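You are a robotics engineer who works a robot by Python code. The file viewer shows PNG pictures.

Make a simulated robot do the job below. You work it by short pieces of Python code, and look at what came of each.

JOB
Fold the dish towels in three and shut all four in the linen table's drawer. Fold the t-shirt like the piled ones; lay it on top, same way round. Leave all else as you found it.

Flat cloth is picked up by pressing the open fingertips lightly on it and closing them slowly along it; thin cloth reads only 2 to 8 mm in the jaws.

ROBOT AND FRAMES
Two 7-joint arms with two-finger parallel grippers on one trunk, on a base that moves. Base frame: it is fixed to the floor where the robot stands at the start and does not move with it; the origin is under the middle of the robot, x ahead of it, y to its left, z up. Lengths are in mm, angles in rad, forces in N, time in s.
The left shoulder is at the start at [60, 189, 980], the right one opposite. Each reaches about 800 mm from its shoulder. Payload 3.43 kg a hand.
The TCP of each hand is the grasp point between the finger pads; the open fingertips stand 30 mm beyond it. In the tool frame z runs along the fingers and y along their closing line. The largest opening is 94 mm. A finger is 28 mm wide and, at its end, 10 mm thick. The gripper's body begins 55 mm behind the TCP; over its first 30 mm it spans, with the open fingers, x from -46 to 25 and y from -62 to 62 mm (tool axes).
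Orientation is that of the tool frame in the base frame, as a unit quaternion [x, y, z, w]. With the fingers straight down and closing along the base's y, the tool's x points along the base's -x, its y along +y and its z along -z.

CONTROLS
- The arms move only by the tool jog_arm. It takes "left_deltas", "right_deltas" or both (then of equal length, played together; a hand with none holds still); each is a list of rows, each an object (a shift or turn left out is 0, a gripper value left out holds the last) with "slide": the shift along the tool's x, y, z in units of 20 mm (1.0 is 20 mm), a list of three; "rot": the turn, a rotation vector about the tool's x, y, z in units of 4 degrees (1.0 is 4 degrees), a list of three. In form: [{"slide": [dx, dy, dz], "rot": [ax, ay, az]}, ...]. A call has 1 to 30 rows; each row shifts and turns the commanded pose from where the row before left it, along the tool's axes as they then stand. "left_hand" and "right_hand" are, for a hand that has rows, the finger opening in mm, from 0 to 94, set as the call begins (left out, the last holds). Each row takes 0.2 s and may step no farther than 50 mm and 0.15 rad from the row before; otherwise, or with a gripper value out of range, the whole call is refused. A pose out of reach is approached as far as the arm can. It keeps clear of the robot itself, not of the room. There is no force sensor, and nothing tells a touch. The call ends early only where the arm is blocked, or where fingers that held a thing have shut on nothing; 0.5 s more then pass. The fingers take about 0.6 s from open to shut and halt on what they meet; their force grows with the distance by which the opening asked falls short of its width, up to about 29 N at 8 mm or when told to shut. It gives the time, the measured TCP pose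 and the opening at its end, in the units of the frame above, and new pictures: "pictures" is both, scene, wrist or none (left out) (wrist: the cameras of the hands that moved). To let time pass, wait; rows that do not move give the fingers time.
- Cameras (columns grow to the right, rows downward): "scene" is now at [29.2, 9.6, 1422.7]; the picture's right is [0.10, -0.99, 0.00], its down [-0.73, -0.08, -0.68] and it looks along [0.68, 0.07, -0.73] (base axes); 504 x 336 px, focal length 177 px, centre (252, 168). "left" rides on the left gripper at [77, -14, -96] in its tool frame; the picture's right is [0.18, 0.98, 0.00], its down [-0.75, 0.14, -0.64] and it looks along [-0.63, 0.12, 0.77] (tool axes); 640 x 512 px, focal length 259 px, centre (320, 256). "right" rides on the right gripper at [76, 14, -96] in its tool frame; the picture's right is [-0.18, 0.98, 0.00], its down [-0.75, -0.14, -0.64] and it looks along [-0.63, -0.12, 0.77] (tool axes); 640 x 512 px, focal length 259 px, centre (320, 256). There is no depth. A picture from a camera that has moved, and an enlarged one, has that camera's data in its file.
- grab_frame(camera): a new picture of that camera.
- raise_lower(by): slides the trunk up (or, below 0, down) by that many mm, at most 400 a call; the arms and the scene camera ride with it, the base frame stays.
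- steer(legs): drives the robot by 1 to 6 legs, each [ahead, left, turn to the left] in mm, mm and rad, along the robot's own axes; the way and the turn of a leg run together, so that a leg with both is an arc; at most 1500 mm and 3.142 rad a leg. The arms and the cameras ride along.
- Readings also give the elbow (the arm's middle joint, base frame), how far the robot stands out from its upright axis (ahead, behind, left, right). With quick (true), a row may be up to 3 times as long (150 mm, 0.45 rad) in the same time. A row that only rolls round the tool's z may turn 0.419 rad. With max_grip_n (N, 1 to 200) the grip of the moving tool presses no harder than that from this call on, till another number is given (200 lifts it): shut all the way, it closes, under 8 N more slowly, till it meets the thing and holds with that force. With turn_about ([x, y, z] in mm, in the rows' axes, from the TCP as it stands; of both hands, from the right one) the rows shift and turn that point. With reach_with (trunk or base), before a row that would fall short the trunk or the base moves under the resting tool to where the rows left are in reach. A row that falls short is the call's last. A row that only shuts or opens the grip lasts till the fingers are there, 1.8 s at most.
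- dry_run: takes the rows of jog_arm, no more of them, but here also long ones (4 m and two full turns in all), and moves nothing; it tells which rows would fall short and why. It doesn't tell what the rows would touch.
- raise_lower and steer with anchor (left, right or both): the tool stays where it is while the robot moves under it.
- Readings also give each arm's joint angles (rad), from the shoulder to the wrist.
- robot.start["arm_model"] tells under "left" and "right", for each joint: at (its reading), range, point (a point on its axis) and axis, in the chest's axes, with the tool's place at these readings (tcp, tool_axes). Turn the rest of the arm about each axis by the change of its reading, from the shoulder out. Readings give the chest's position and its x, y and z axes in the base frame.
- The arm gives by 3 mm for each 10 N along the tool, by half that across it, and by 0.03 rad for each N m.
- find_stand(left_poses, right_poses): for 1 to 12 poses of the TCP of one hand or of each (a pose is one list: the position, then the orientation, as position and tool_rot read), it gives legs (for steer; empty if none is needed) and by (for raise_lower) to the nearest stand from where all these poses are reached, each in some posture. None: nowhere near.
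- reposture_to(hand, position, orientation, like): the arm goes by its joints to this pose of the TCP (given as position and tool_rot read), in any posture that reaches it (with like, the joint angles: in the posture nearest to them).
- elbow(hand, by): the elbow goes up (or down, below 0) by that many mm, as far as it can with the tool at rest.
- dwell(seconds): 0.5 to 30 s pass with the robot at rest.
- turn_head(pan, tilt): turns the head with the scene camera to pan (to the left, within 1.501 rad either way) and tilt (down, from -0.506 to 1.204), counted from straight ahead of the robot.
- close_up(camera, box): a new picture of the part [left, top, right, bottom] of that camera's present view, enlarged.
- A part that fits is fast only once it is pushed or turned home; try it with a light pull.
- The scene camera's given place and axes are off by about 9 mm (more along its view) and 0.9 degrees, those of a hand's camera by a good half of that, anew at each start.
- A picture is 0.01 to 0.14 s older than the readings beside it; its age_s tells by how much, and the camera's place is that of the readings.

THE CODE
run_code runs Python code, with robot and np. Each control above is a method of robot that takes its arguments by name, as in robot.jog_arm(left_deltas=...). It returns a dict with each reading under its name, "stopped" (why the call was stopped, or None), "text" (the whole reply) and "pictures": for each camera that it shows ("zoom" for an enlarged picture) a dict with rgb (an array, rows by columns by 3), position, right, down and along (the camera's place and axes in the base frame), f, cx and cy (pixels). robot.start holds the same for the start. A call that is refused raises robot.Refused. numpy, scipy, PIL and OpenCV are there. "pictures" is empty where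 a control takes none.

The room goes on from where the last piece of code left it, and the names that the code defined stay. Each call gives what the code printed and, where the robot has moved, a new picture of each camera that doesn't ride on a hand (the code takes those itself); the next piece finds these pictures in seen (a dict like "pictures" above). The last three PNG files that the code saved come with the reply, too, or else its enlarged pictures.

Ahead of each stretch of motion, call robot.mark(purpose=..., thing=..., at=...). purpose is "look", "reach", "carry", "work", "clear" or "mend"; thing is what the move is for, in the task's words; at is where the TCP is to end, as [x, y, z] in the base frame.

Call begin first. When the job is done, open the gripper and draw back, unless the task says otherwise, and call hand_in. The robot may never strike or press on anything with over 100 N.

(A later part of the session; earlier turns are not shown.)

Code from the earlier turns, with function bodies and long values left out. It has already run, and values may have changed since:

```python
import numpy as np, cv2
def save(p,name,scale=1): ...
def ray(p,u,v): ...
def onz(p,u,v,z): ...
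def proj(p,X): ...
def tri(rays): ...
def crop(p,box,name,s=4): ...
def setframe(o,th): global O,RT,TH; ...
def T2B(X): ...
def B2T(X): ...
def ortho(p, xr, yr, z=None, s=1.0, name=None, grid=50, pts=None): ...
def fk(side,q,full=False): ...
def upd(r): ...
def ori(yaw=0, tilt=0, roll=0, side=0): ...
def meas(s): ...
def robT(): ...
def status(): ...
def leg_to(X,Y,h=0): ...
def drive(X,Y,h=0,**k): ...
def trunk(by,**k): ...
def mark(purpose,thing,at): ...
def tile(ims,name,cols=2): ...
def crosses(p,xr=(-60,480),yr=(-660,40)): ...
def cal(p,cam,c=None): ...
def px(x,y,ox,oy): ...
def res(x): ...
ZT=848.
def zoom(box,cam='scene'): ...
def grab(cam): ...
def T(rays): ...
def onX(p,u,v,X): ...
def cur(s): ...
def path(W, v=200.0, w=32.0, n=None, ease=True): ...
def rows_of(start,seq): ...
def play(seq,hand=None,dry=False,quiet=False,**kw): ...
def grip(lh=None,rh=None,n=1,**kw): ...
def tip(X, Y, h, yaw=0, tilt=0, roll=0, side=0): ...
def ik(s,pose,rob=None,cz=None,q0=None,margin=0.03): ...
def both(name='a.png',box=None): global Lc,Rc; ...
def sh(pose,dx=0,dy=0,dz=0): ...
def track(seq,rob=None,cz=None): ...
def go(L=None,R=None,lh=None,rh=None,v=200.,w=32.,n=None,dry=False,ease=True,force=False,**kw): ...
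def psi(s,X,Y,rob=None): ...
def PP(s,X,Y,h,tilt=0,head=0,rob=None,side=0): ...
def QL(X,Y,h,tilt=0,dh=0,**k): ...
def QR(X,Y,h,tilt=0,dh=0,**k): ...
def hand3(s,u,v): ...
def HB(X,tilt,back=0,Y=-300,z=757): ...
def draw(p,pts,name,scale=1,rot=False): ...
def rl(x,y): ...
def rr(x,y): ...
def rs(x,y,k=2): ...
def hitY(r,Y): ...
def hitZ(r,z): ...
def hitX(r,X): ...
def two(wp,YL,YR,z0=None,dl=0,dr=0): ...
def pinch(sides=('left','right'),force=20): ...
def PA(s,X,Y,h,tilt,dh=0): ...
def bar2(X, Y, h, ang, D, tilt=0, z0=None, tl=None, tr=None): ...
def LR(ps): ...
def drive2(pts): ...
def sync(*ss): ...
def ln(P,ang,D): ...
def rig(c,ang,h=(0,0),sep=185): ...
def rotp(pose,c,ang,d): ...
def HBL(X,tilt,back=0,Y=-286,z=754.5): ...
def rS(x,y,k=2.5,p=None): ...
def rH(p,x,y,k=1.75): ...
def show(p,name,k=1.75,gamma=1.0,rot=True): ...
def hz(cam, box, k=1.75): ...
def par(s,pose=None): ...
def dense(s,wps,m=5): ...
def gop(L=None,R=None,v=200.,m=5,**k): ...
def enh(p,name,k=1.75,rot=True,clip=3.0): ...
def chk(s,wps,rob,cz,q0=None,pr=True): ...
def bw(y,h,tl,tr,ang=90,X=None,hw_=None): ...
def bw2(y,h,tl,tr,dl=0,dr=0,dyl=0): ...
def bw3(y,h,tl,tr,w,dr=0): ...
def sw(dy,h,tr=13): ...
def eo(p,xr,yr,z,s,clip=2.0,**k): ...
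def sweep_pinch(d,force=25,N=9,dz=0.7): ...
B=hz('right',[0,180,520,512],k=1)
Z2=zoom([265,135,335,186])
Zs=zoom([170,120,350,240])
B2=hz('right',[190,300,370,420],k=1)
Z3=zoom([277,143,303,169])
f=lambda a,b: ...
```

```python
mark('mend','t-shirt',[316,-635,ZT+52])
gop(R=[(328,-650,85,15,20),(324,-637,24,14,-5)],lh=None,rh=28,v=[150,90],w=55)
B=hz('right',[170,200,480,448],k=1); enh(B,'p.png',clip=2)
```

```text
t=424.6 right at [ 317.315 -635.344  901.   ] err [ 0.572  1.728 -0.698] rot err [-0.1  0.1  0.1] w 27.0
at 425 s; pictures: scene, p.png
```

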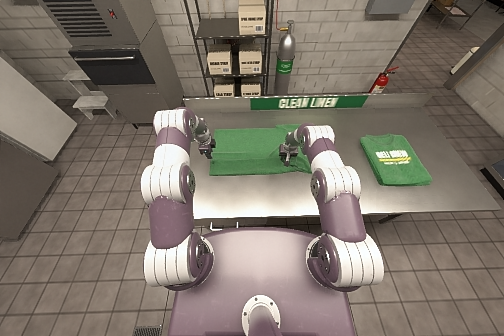

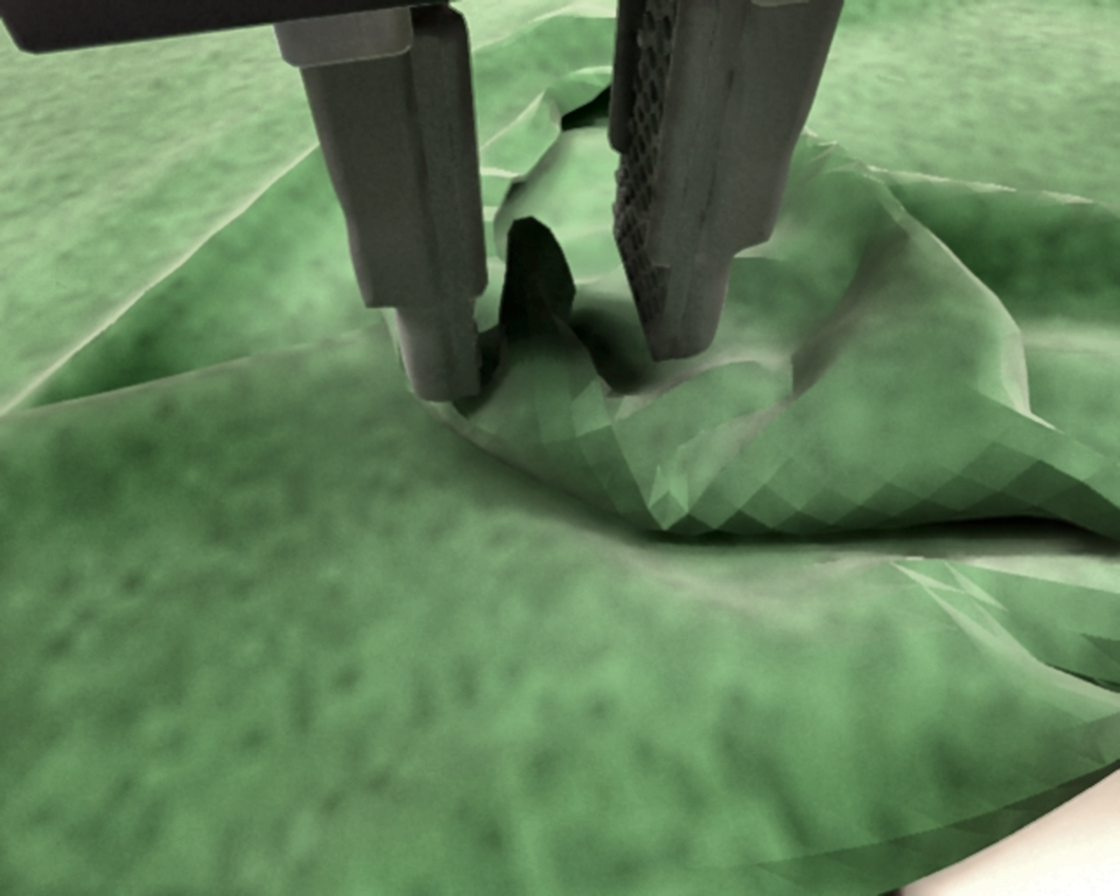

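```python
pinch(('right',),20)
gop(R=[(338,-633,48,17,-5),(385,-628,55,25,-5)],v=70,max_grip_n=20)
B=hz('right',[60,200,600,512],k=1); enh(B,'p.png',clip=2)
Z2=zoom([265,135,335,186]); enh(Z2,'s.png',2.2,False,2.0)
```

```text
t=426.2 right at [ 317.478 -634.871  901.3  ] err [ 0.736  2.201 -0.398] rot err [-0.2  0.1  0.1] w 2.9
t=428.2 right at [ 372.922 -625.663  932.4  ] err [ 0.597  2.636 -0.53 ] rot err [-0.1 -0.1 -0. ] w 2.6
at 428 s; pictures: scene, p.png, s.png
```

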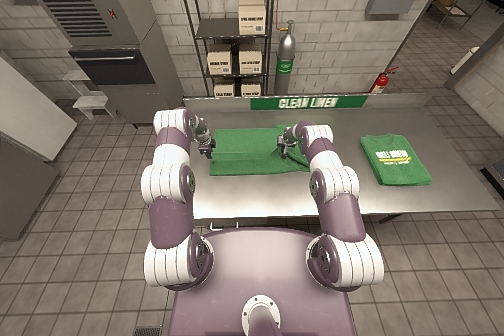

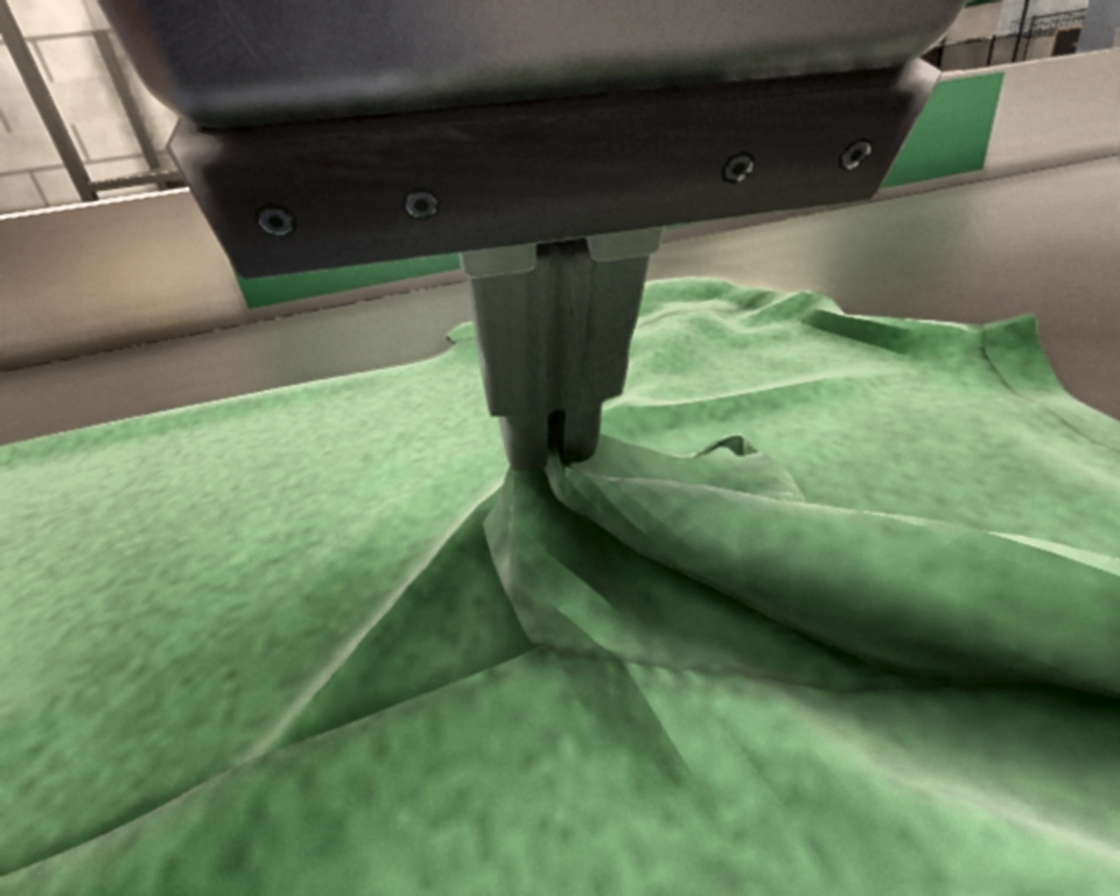

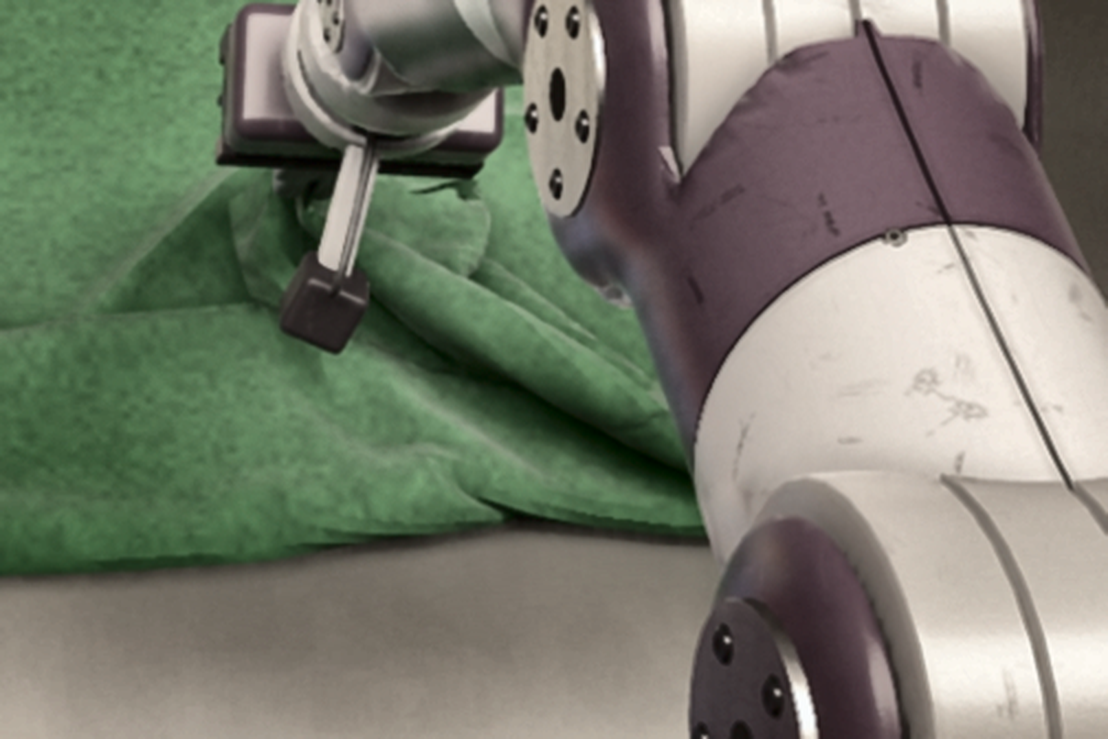

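```python
gop(R=[(415,-675,55,29,5),(432,-720,30,32,15),(434,-724,20,33,17)],v=[90,80,40])
B=hz('right',[60,200,600,512],k=1); enh(B,'p.png',clip=2)
Z2=zoom([265,135,335,186]); enh(Z2,'s.png',2.2,False,2.0)
Lc=grab('left'); A=hz('left',[160,180,480,436],k=1); enh(A,'a.png',clip=2)
```

```text
t=431.2 right at [ 417.613 -719.529  896.6  ] err [-0.17   2.476 -0.23 ] rot err [-0.2  0.1 -0.2] w 2.6
at 431 s; pictures: scene, p.png, s.png, a.png
```

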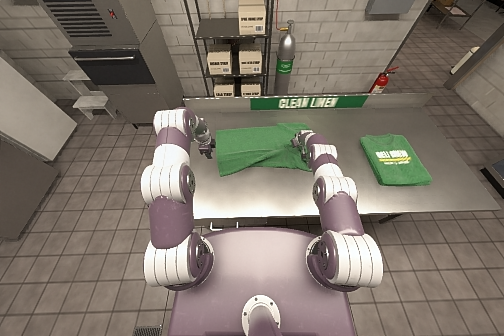

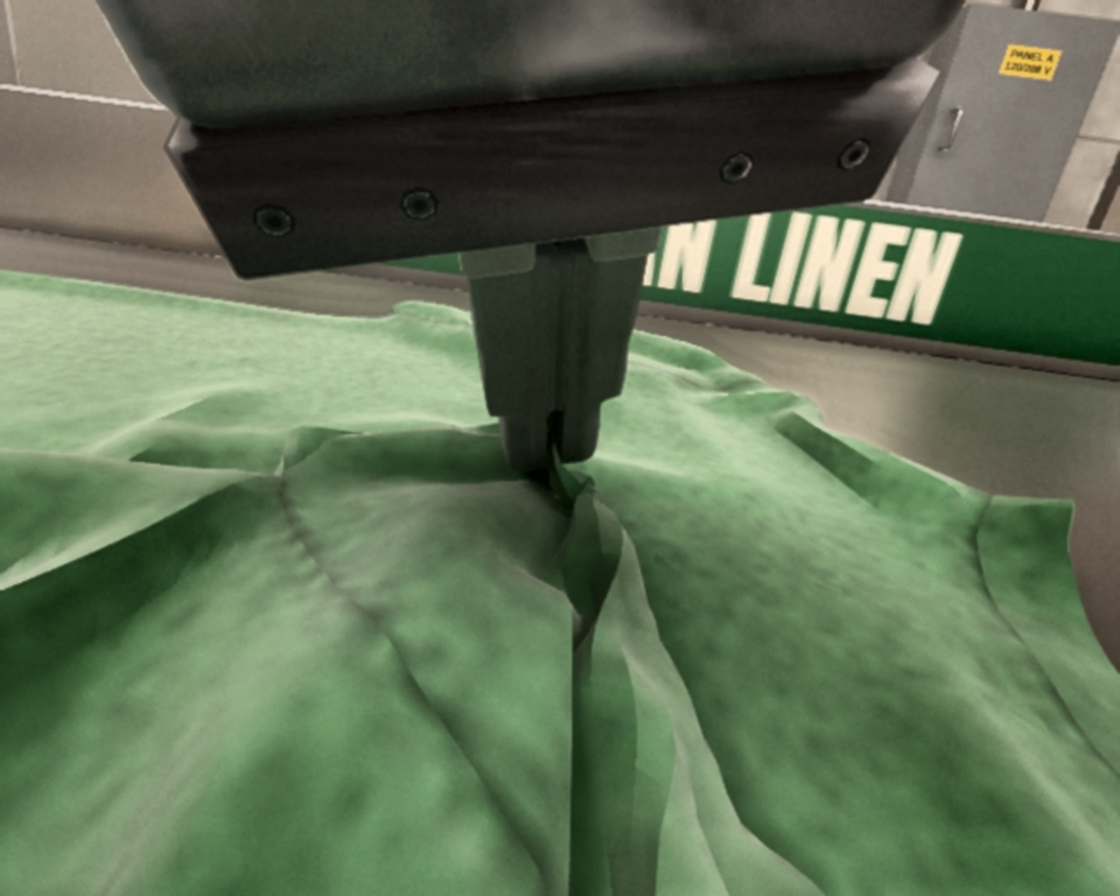

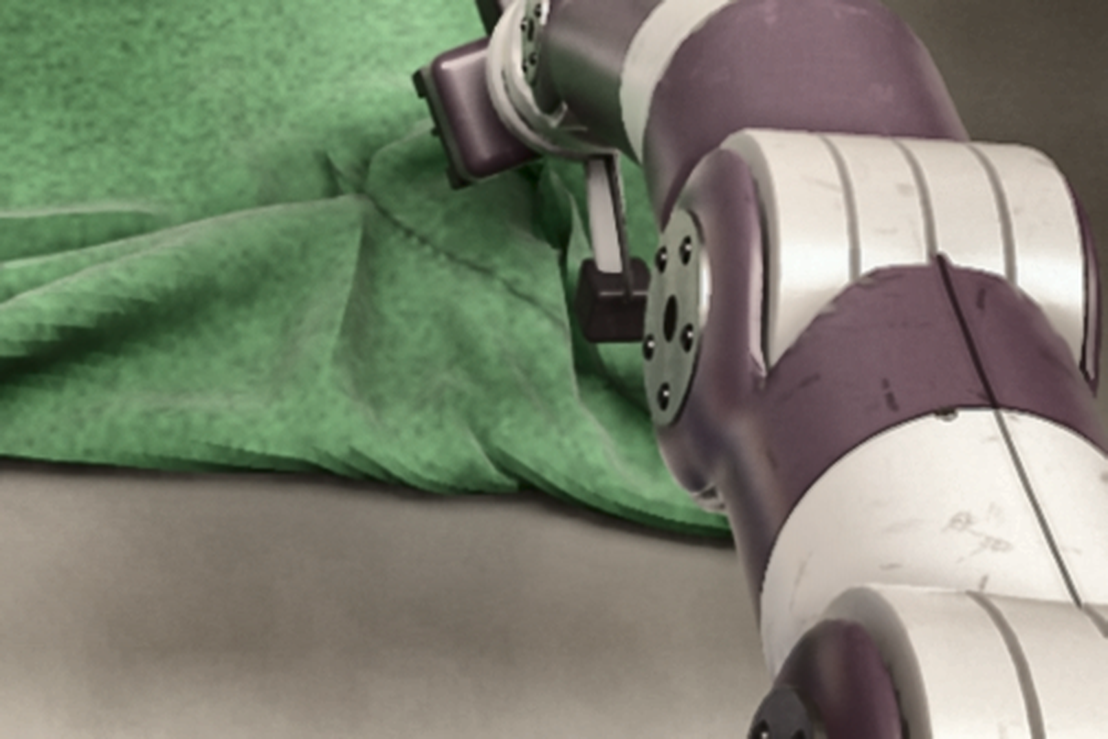

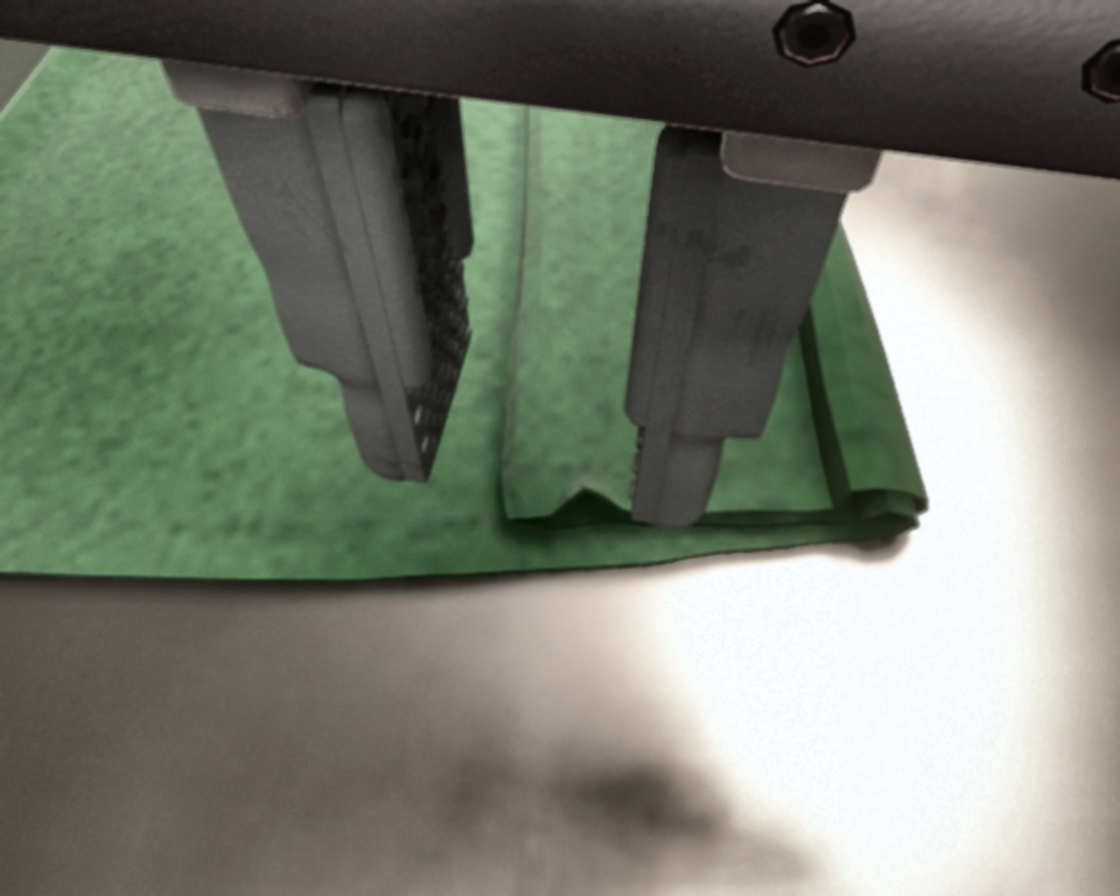

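```python
Zs=zoom([200,110,335,200]); eo(Zs,(150,700),(-950,-150),855,1.5,name='o.png')
Rc=grab('right'); enh(Rc,'p.png',clip=2)
```

```text
at 431 s; pictures: o.png, p.png
```

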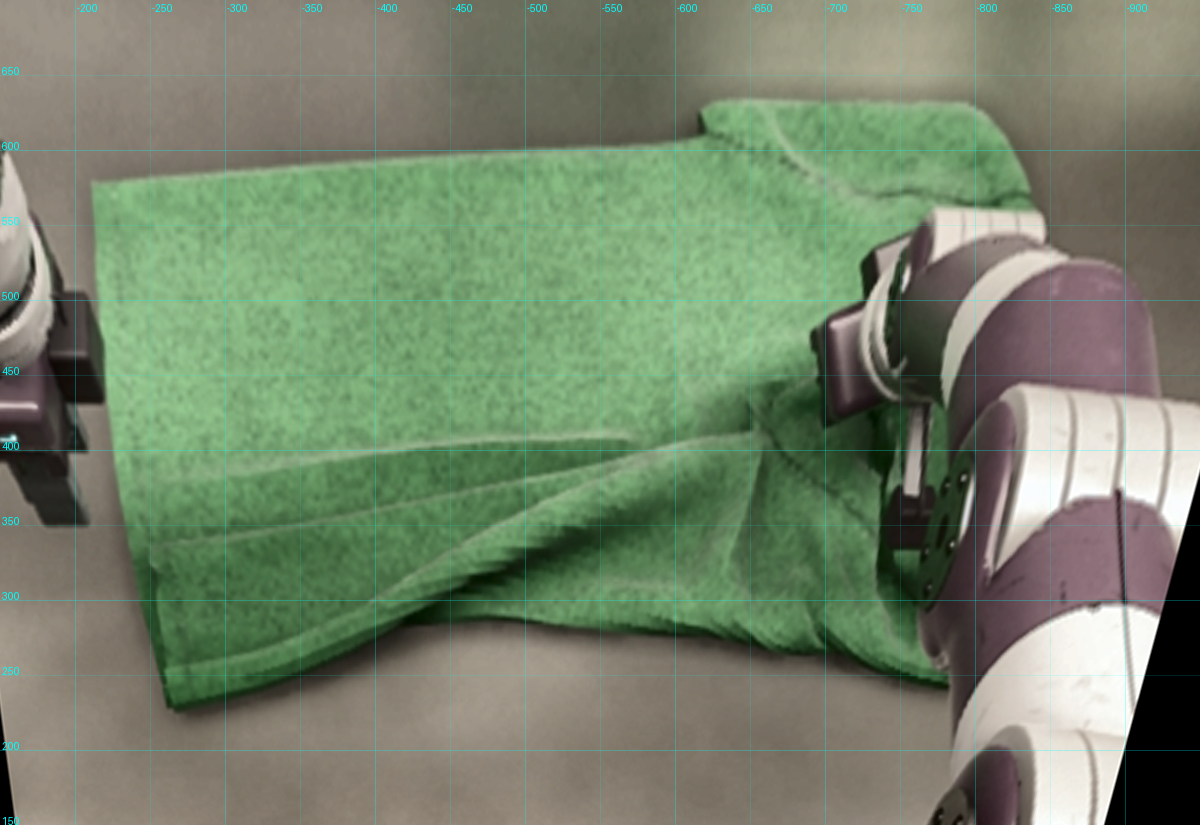

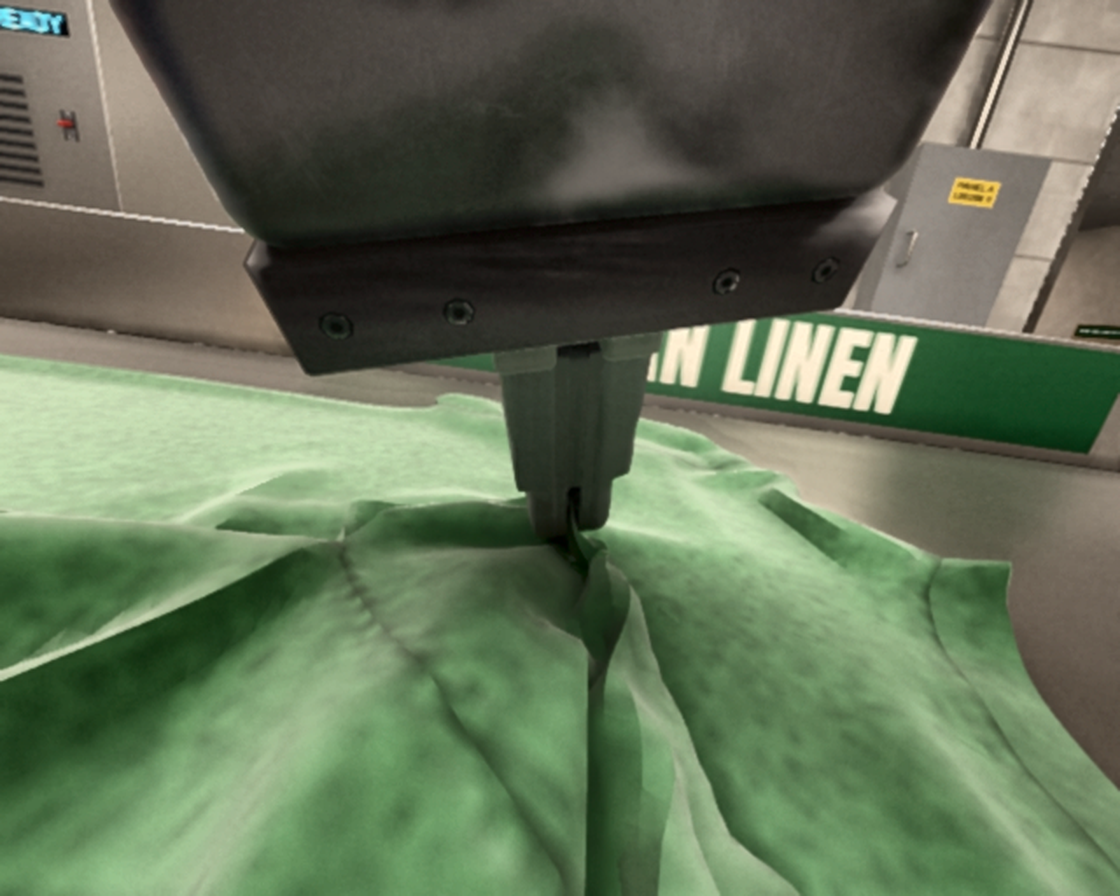

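```python
for z in (853,858): print(z,[hitZ(rH(A,*p),z).round(1) for p in [(506,518),(510,400),(525,200),(700,513)]])
mark('mend','t-shirt',[326,-275,ZT+35])
gop(L=[(318,-262,60,5,-84),(325,-275,22,4,-81)],lh=30,v=[110,70])
A=hz('left',[220,220,445,400],k=1); enh(A,'a.png',clip=2)
```

```text
853 [array([ 329.4, -257.4,  853. ]), array([ 336.5, -294.5,  853. ]), array([ 349.5, -378.5,  853. ]), array([ 277.9, -265.8,  853. ])]
858 [array([ 328.2, -255.1,  858. ]), array([ 335.1, -291.4,  858. ]), array([ 347.8, -373.6,  858. ]), array([ 277.8, -263.3,  858. ])]
t=433.0 left at [ 324.103 -273.937  899.6  ] err [ 1.196  1.023 -0.474] rot err [-0.1  0.1 -0.2] w 29.4
at 433 s; pictures: scene, a.png
```

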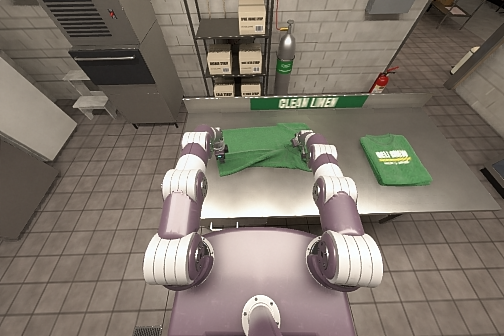

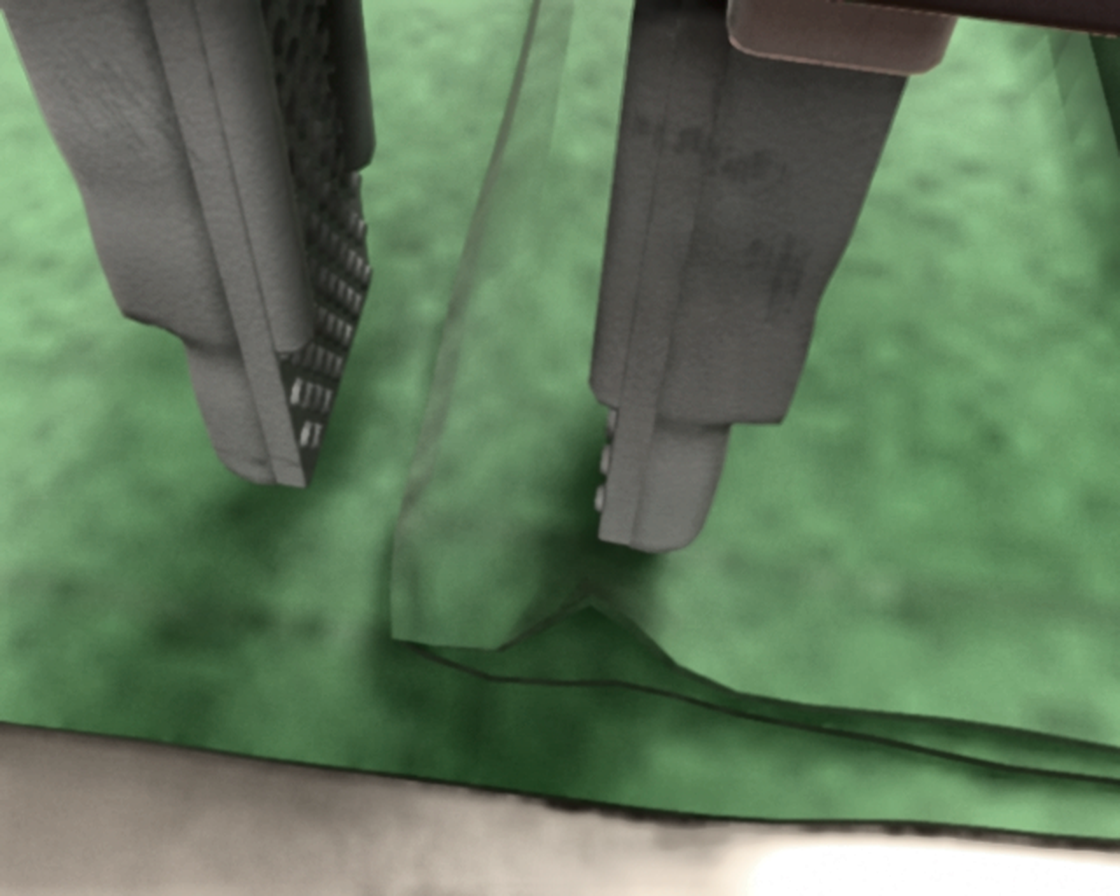

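```python
gop(L=[(324,-276,5.5,3,-81)],v=45)
sweep_pinch({'left':(-11,-1.7)},dz=0)
A=hz('left',[220,220,445,400],k=1); enh(A,'a.png',clip=2)
```

```text
t=434.0 left at [ 323.057 -275.247  883.6  ] err [0.627 0.72  0.03 ] rot err [-0.1 -0.  -0.2] w 29.4
t=436.1 left at [ 312.832 -276.723  883.3  ] err [ 1.401  0.944 -0.27 ] rot err [ 0.   0.  -0.2] w 2.9
t=436.6 left at [ 312.888 -276.806  883.6  ] err [1.457 0.861 0.03 ] rot err [-0.   0.2 -0.2] w 2.6
at 437 s; pictures: scene, a.png
```

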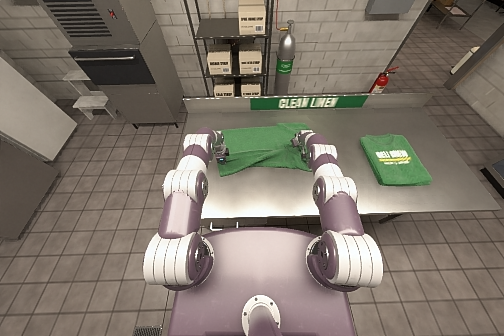

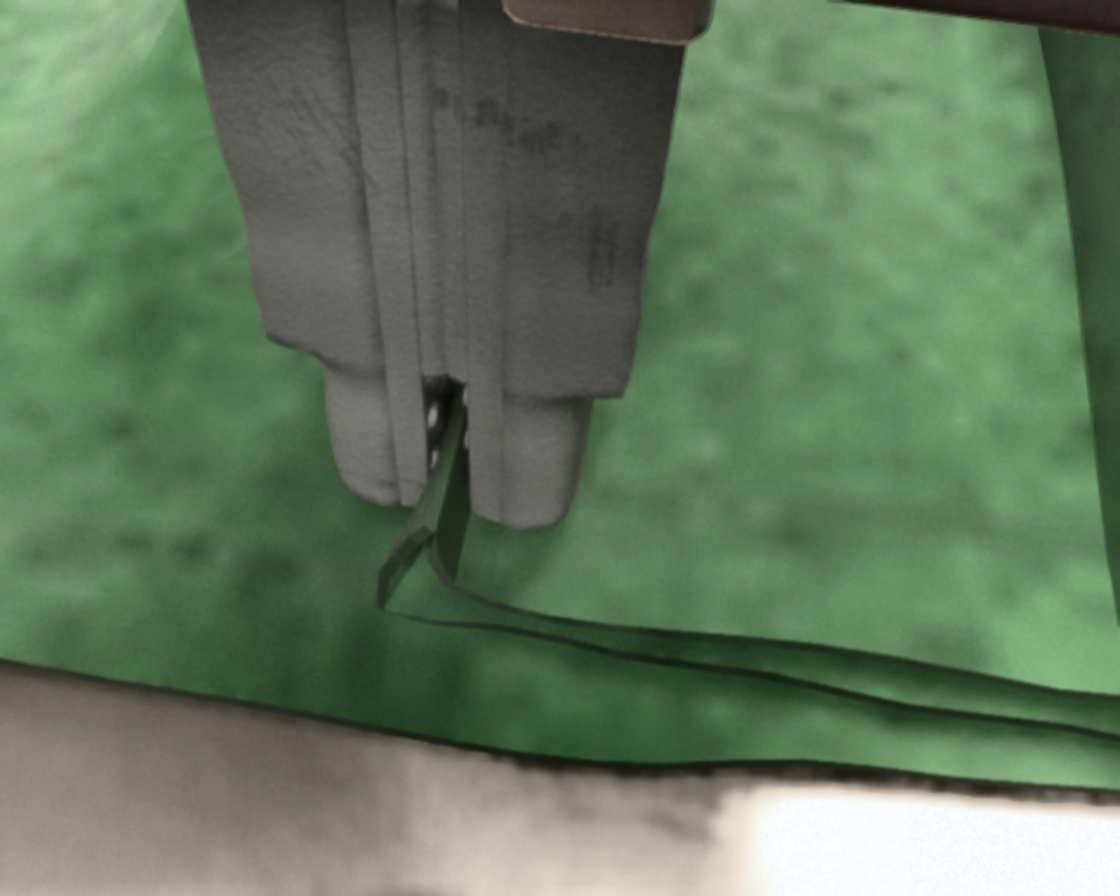

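```python
mark('mend','t-shirt',[100,-252,ZT+45])
Lw=[(288,-268,52,2,-83),(226,-258,78,0,-86),(162,-252,56,0,-88),(122,-250,24,0,-88),(100,-249,14,0,-88)]
Rw=[(372,-692,110,24,32),(258,-668,160,8,55),(145,-657,118,0,75),(80,-654,44,0,88),(50,-652,20,0,90)]
gop(L=Lw,R=Rw,v=[150,170,160,130,60],w=45)
Zs=zoom([190,110,350,217]); eo(Zs,(0,700),(-950,-150),855,1.3,name='o.png')
Rc=grab('right'); enh(Rc,'p.png',clip=2)
```

```text
t=441.7 left at [ 100.871 -248.041  891.9  ] err [ 0.871  0.959 -0.1  ] rot err [0.  0.  0.2] w 2.6
t=441.7 right at [  50.869 -650.701  895.5  ] err [ 0.869  1.299 -0.2  ] rot err [-0.2  0.4  0.1] w 2.6
at 442 s; pictures: scene, o.png, p.png
```

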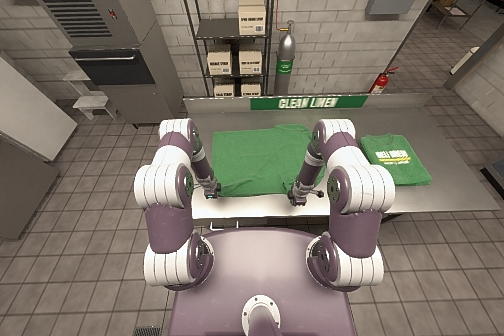

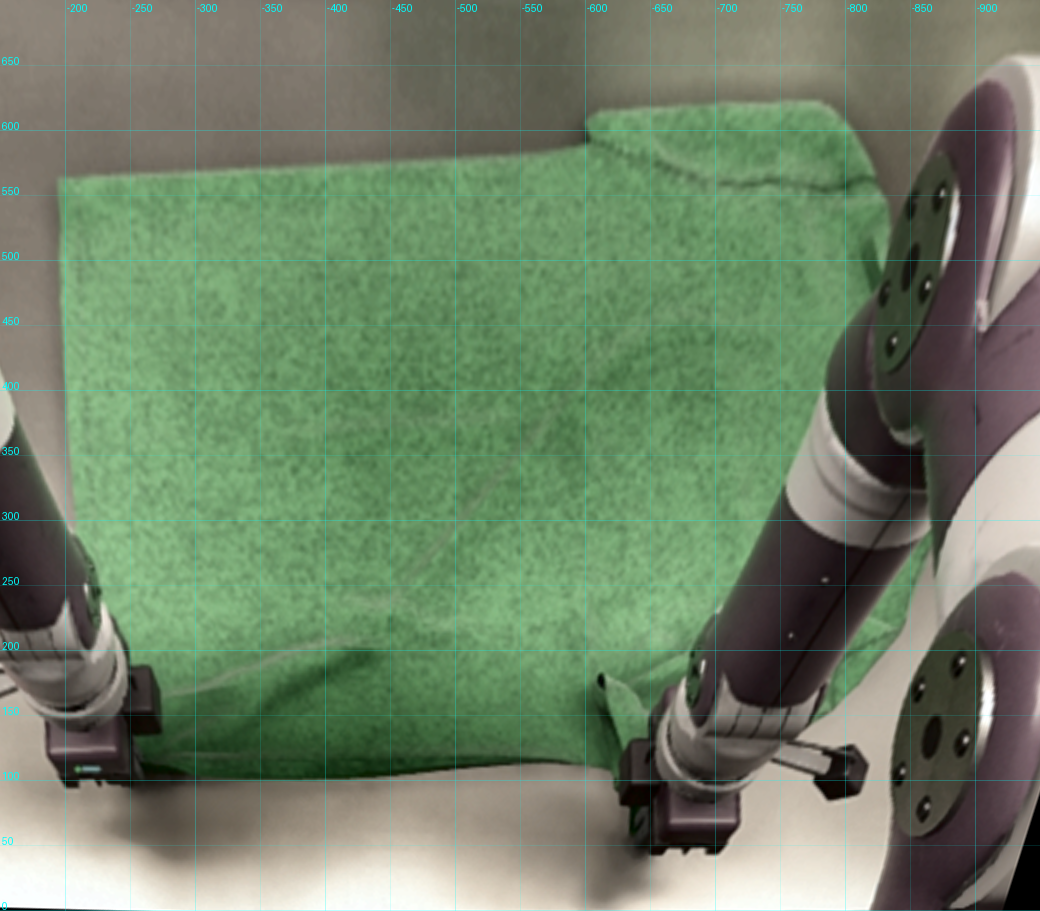

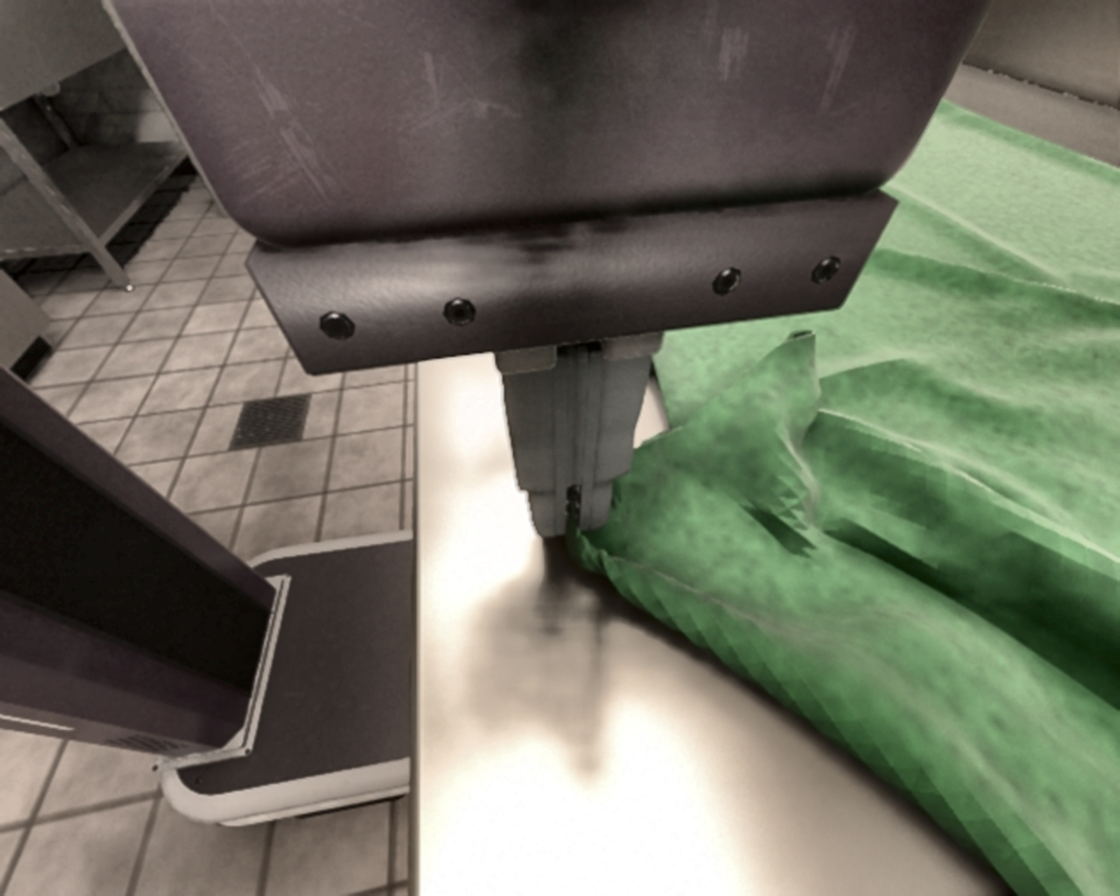

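```python
Z3=zoom([270,165,330,210]); enh(Z3,'s.png',2.2,False,2.0)
B2=hz('right',[330,170,640,420],k=1); enh(B2,'p.png',clip=2)
u=proj(Zs,T2B([177,-612,855])); print(T([ray(Zs,*u),rH(Rc,803,335)]))
```

```text
(array([ 158.94 , -604.781,  886.848]), array([1.9, 1.9]))
at 442 s; pictures: s.png, p.png
```

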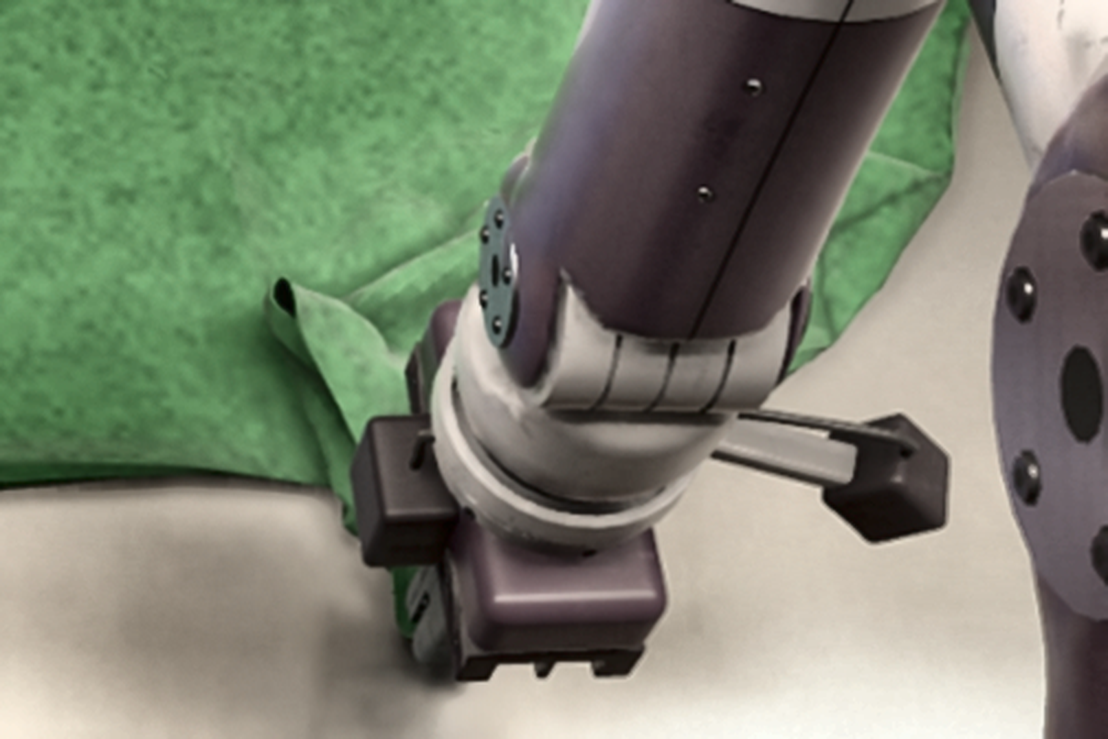

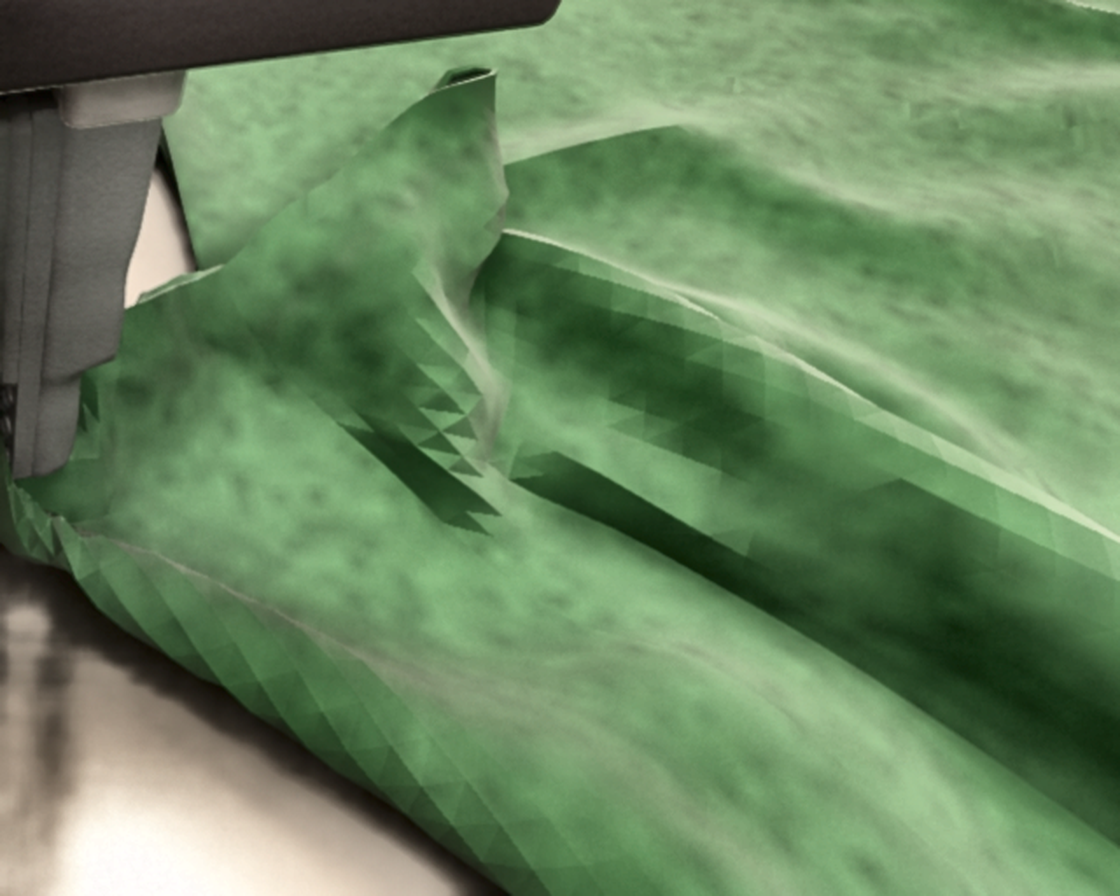

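```python
mark('reach','t-shirt',[150,-612,ZT+55])
gop(R=[(50,-652,14,0,90),(48,-652,45,0,90),(110,-665,115,0,90)],rh=32,v=[20,70,130])
Rc=grab('right'); enh(Rc,'p.png',clip=2)
Z3=zoom([270,160,336,210]); enh(Z3,'s.png',2.2,False,2.0)
B2=hz('right',[170,190,560,512],k=1); eo(B2,(20,300),(-900,-560),860,3,name='o.png')
```

```text
t=444.2 right at [ 110.074 -662.965  991.4  ] err [0.074 2.035 0.7  ] rot err [-0.1  0.1  0.1] w 31.7
at 444 s; pictures: scene, p.png, s.png, o.png
```

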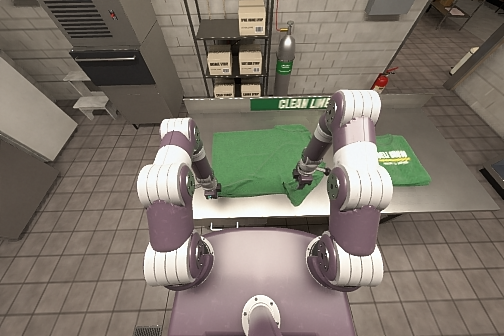

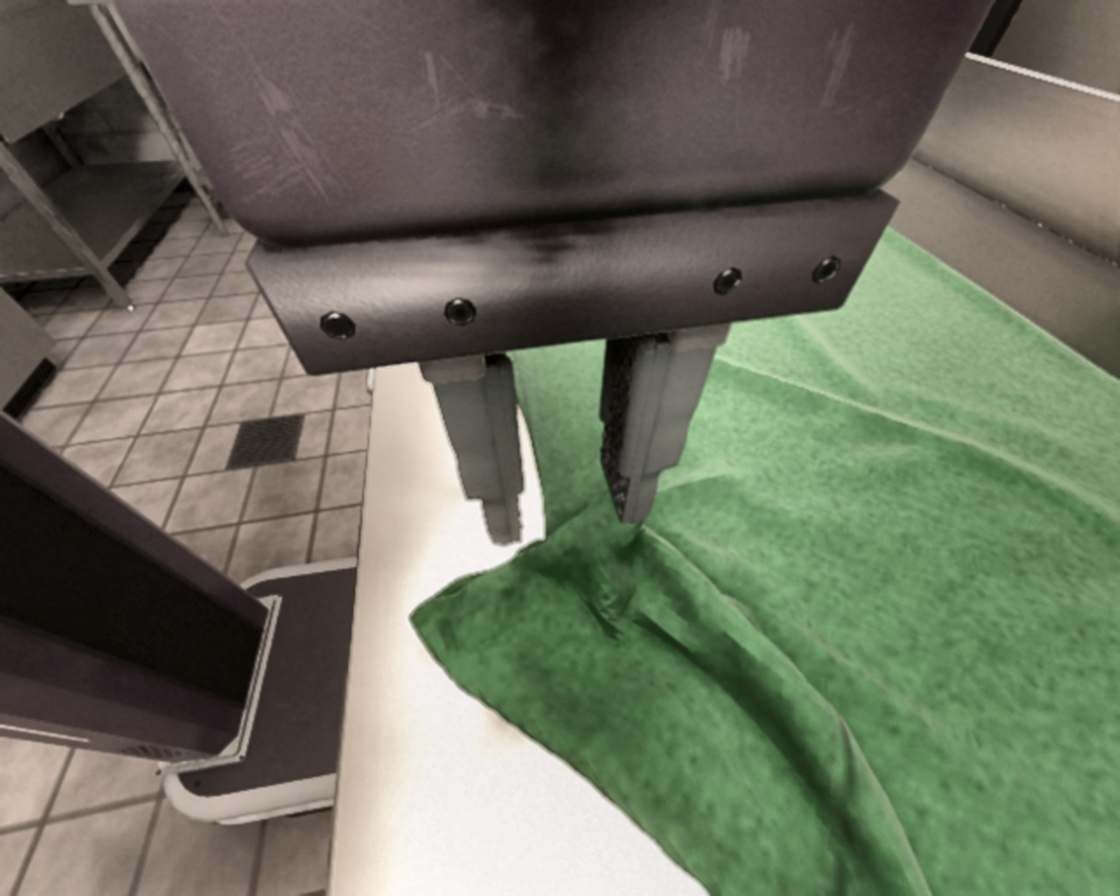

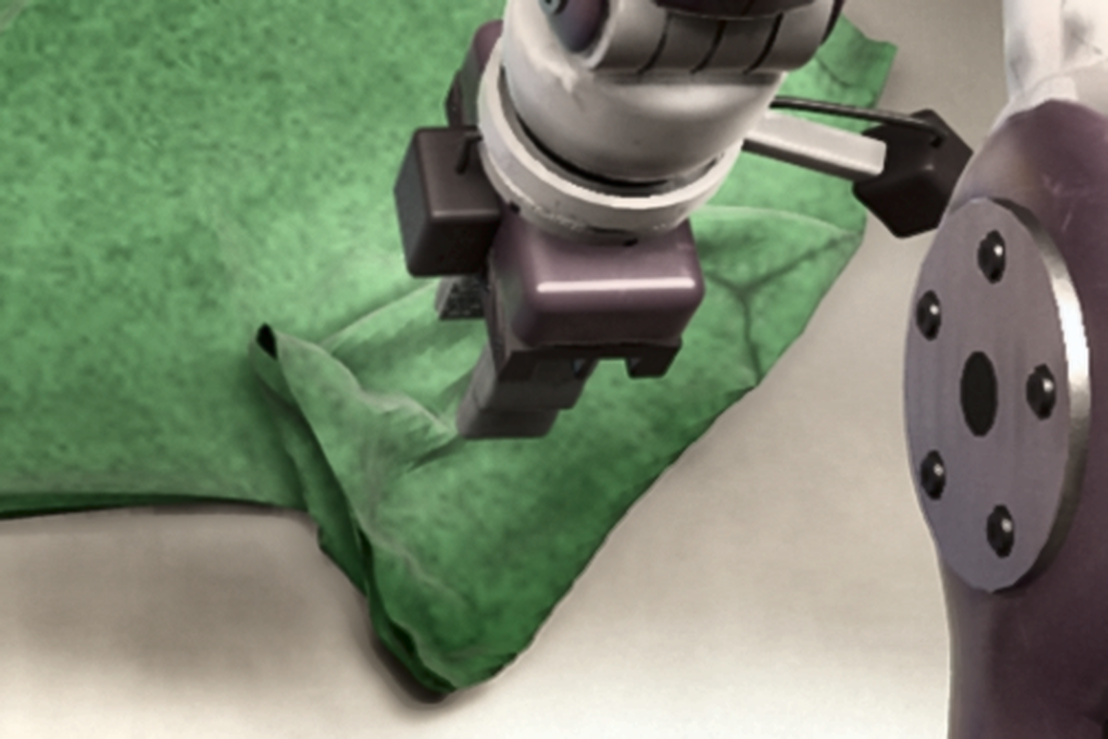

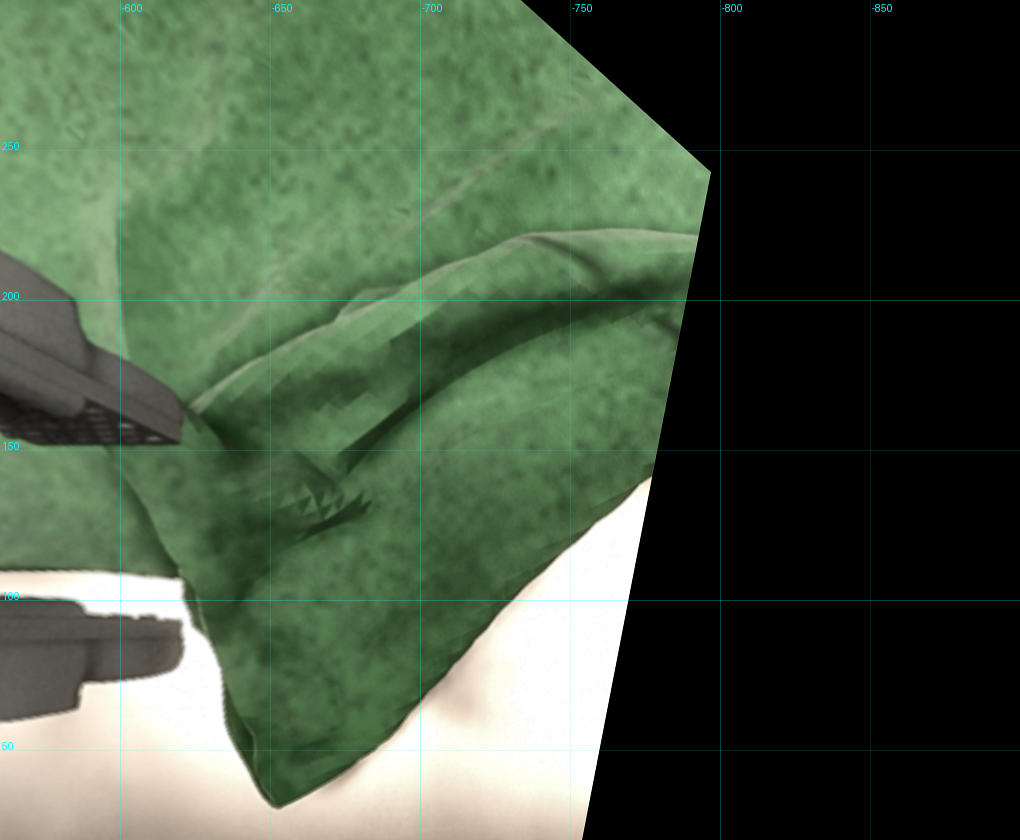

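```python
B3=hz('right',[300,280,540,512],k=1); enh(B3,'p.png',clip=2.5)
Z4=zoom([280,175,316,204]); enh(Z4,'s.png',2.2,False,2.5)
# dense two-view height search (scene zoom against right hand zoom)
def hmap(p1,p2,xr,yr,zs,win=15,s=1.0):
    g=lambda p,z:(lambda a:(a-cv2.GaussianBlur(a,(0,0),5*s)))(cv2.GaussianBlur(np.asarray(ortho(p,xr,yr,z=z,s=s,grid=0).convert('L'),np.float32),(0,0),1.0*s))
    sc=[]
    for z in zs:
        a,b=g(p1,z),g(p2,z); bl=lambda x:cv2.GaussianBlur(x,(0,0),win*s/2)
        sc.append(bl(a*b)/np.sqrt(bl(a*a)*bl(b*b)+1e-3))
    sc=np.array(sc); return np.array(zs)[sc.argmax(0)],sc.max(0)
H,C=hmap(Z4,B3,(40,240),(-790,-590),np.arange(840,900,2.))
for x in range(10,200,15): print(240-x,' '.join(f'{H[x,y]-848:3.0f}' if C[x,y]>0.45 else '  .' for y in range(10,200,15)))
print('   ',' '.join(f'{590+y:3d}' for y in range(10,200,15)))
```

```text
230   .   .   .   .   .   .   .   .   .   .   2   .   .
215   .   .   .   .   .   .   .   .   .   .   .   .   .
200   .   .   .   2   2   4   .   .   .   .   .   .   .
185   .   .   .   6   6   .   .   .   .   .   .   .   .
170  30  30   .   .  12  -8   .   .   .   .   .   .   .
155   .  32   .   .   .   .   .   .   .   .   .   .  32
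140   .   .   .   .   .   .  42   .   .   .   2  10   .
125   6   .   .   .   .   .   .   .  -8  24  44  32   .
110   6   6   .   .  22  50  46  -8  -8  50  44   .   .
95   6   6   6   .   .   .  -8  -8  -8  -8  -8   .   .
80   .   .   8   .  -8  -8  -8  -8  -6  -4   .   .   .
65   .   .   .   .  -8  -8  -8  -8  -6  -4  -2   .   .
50   .   .   .   .  -8  -8  -8  -6  -6  -4  -2   .   .
    600 615 630 645 660 675 690 705 720 735 750 765 780
at 444 s; pictures: p.png, s.png
```

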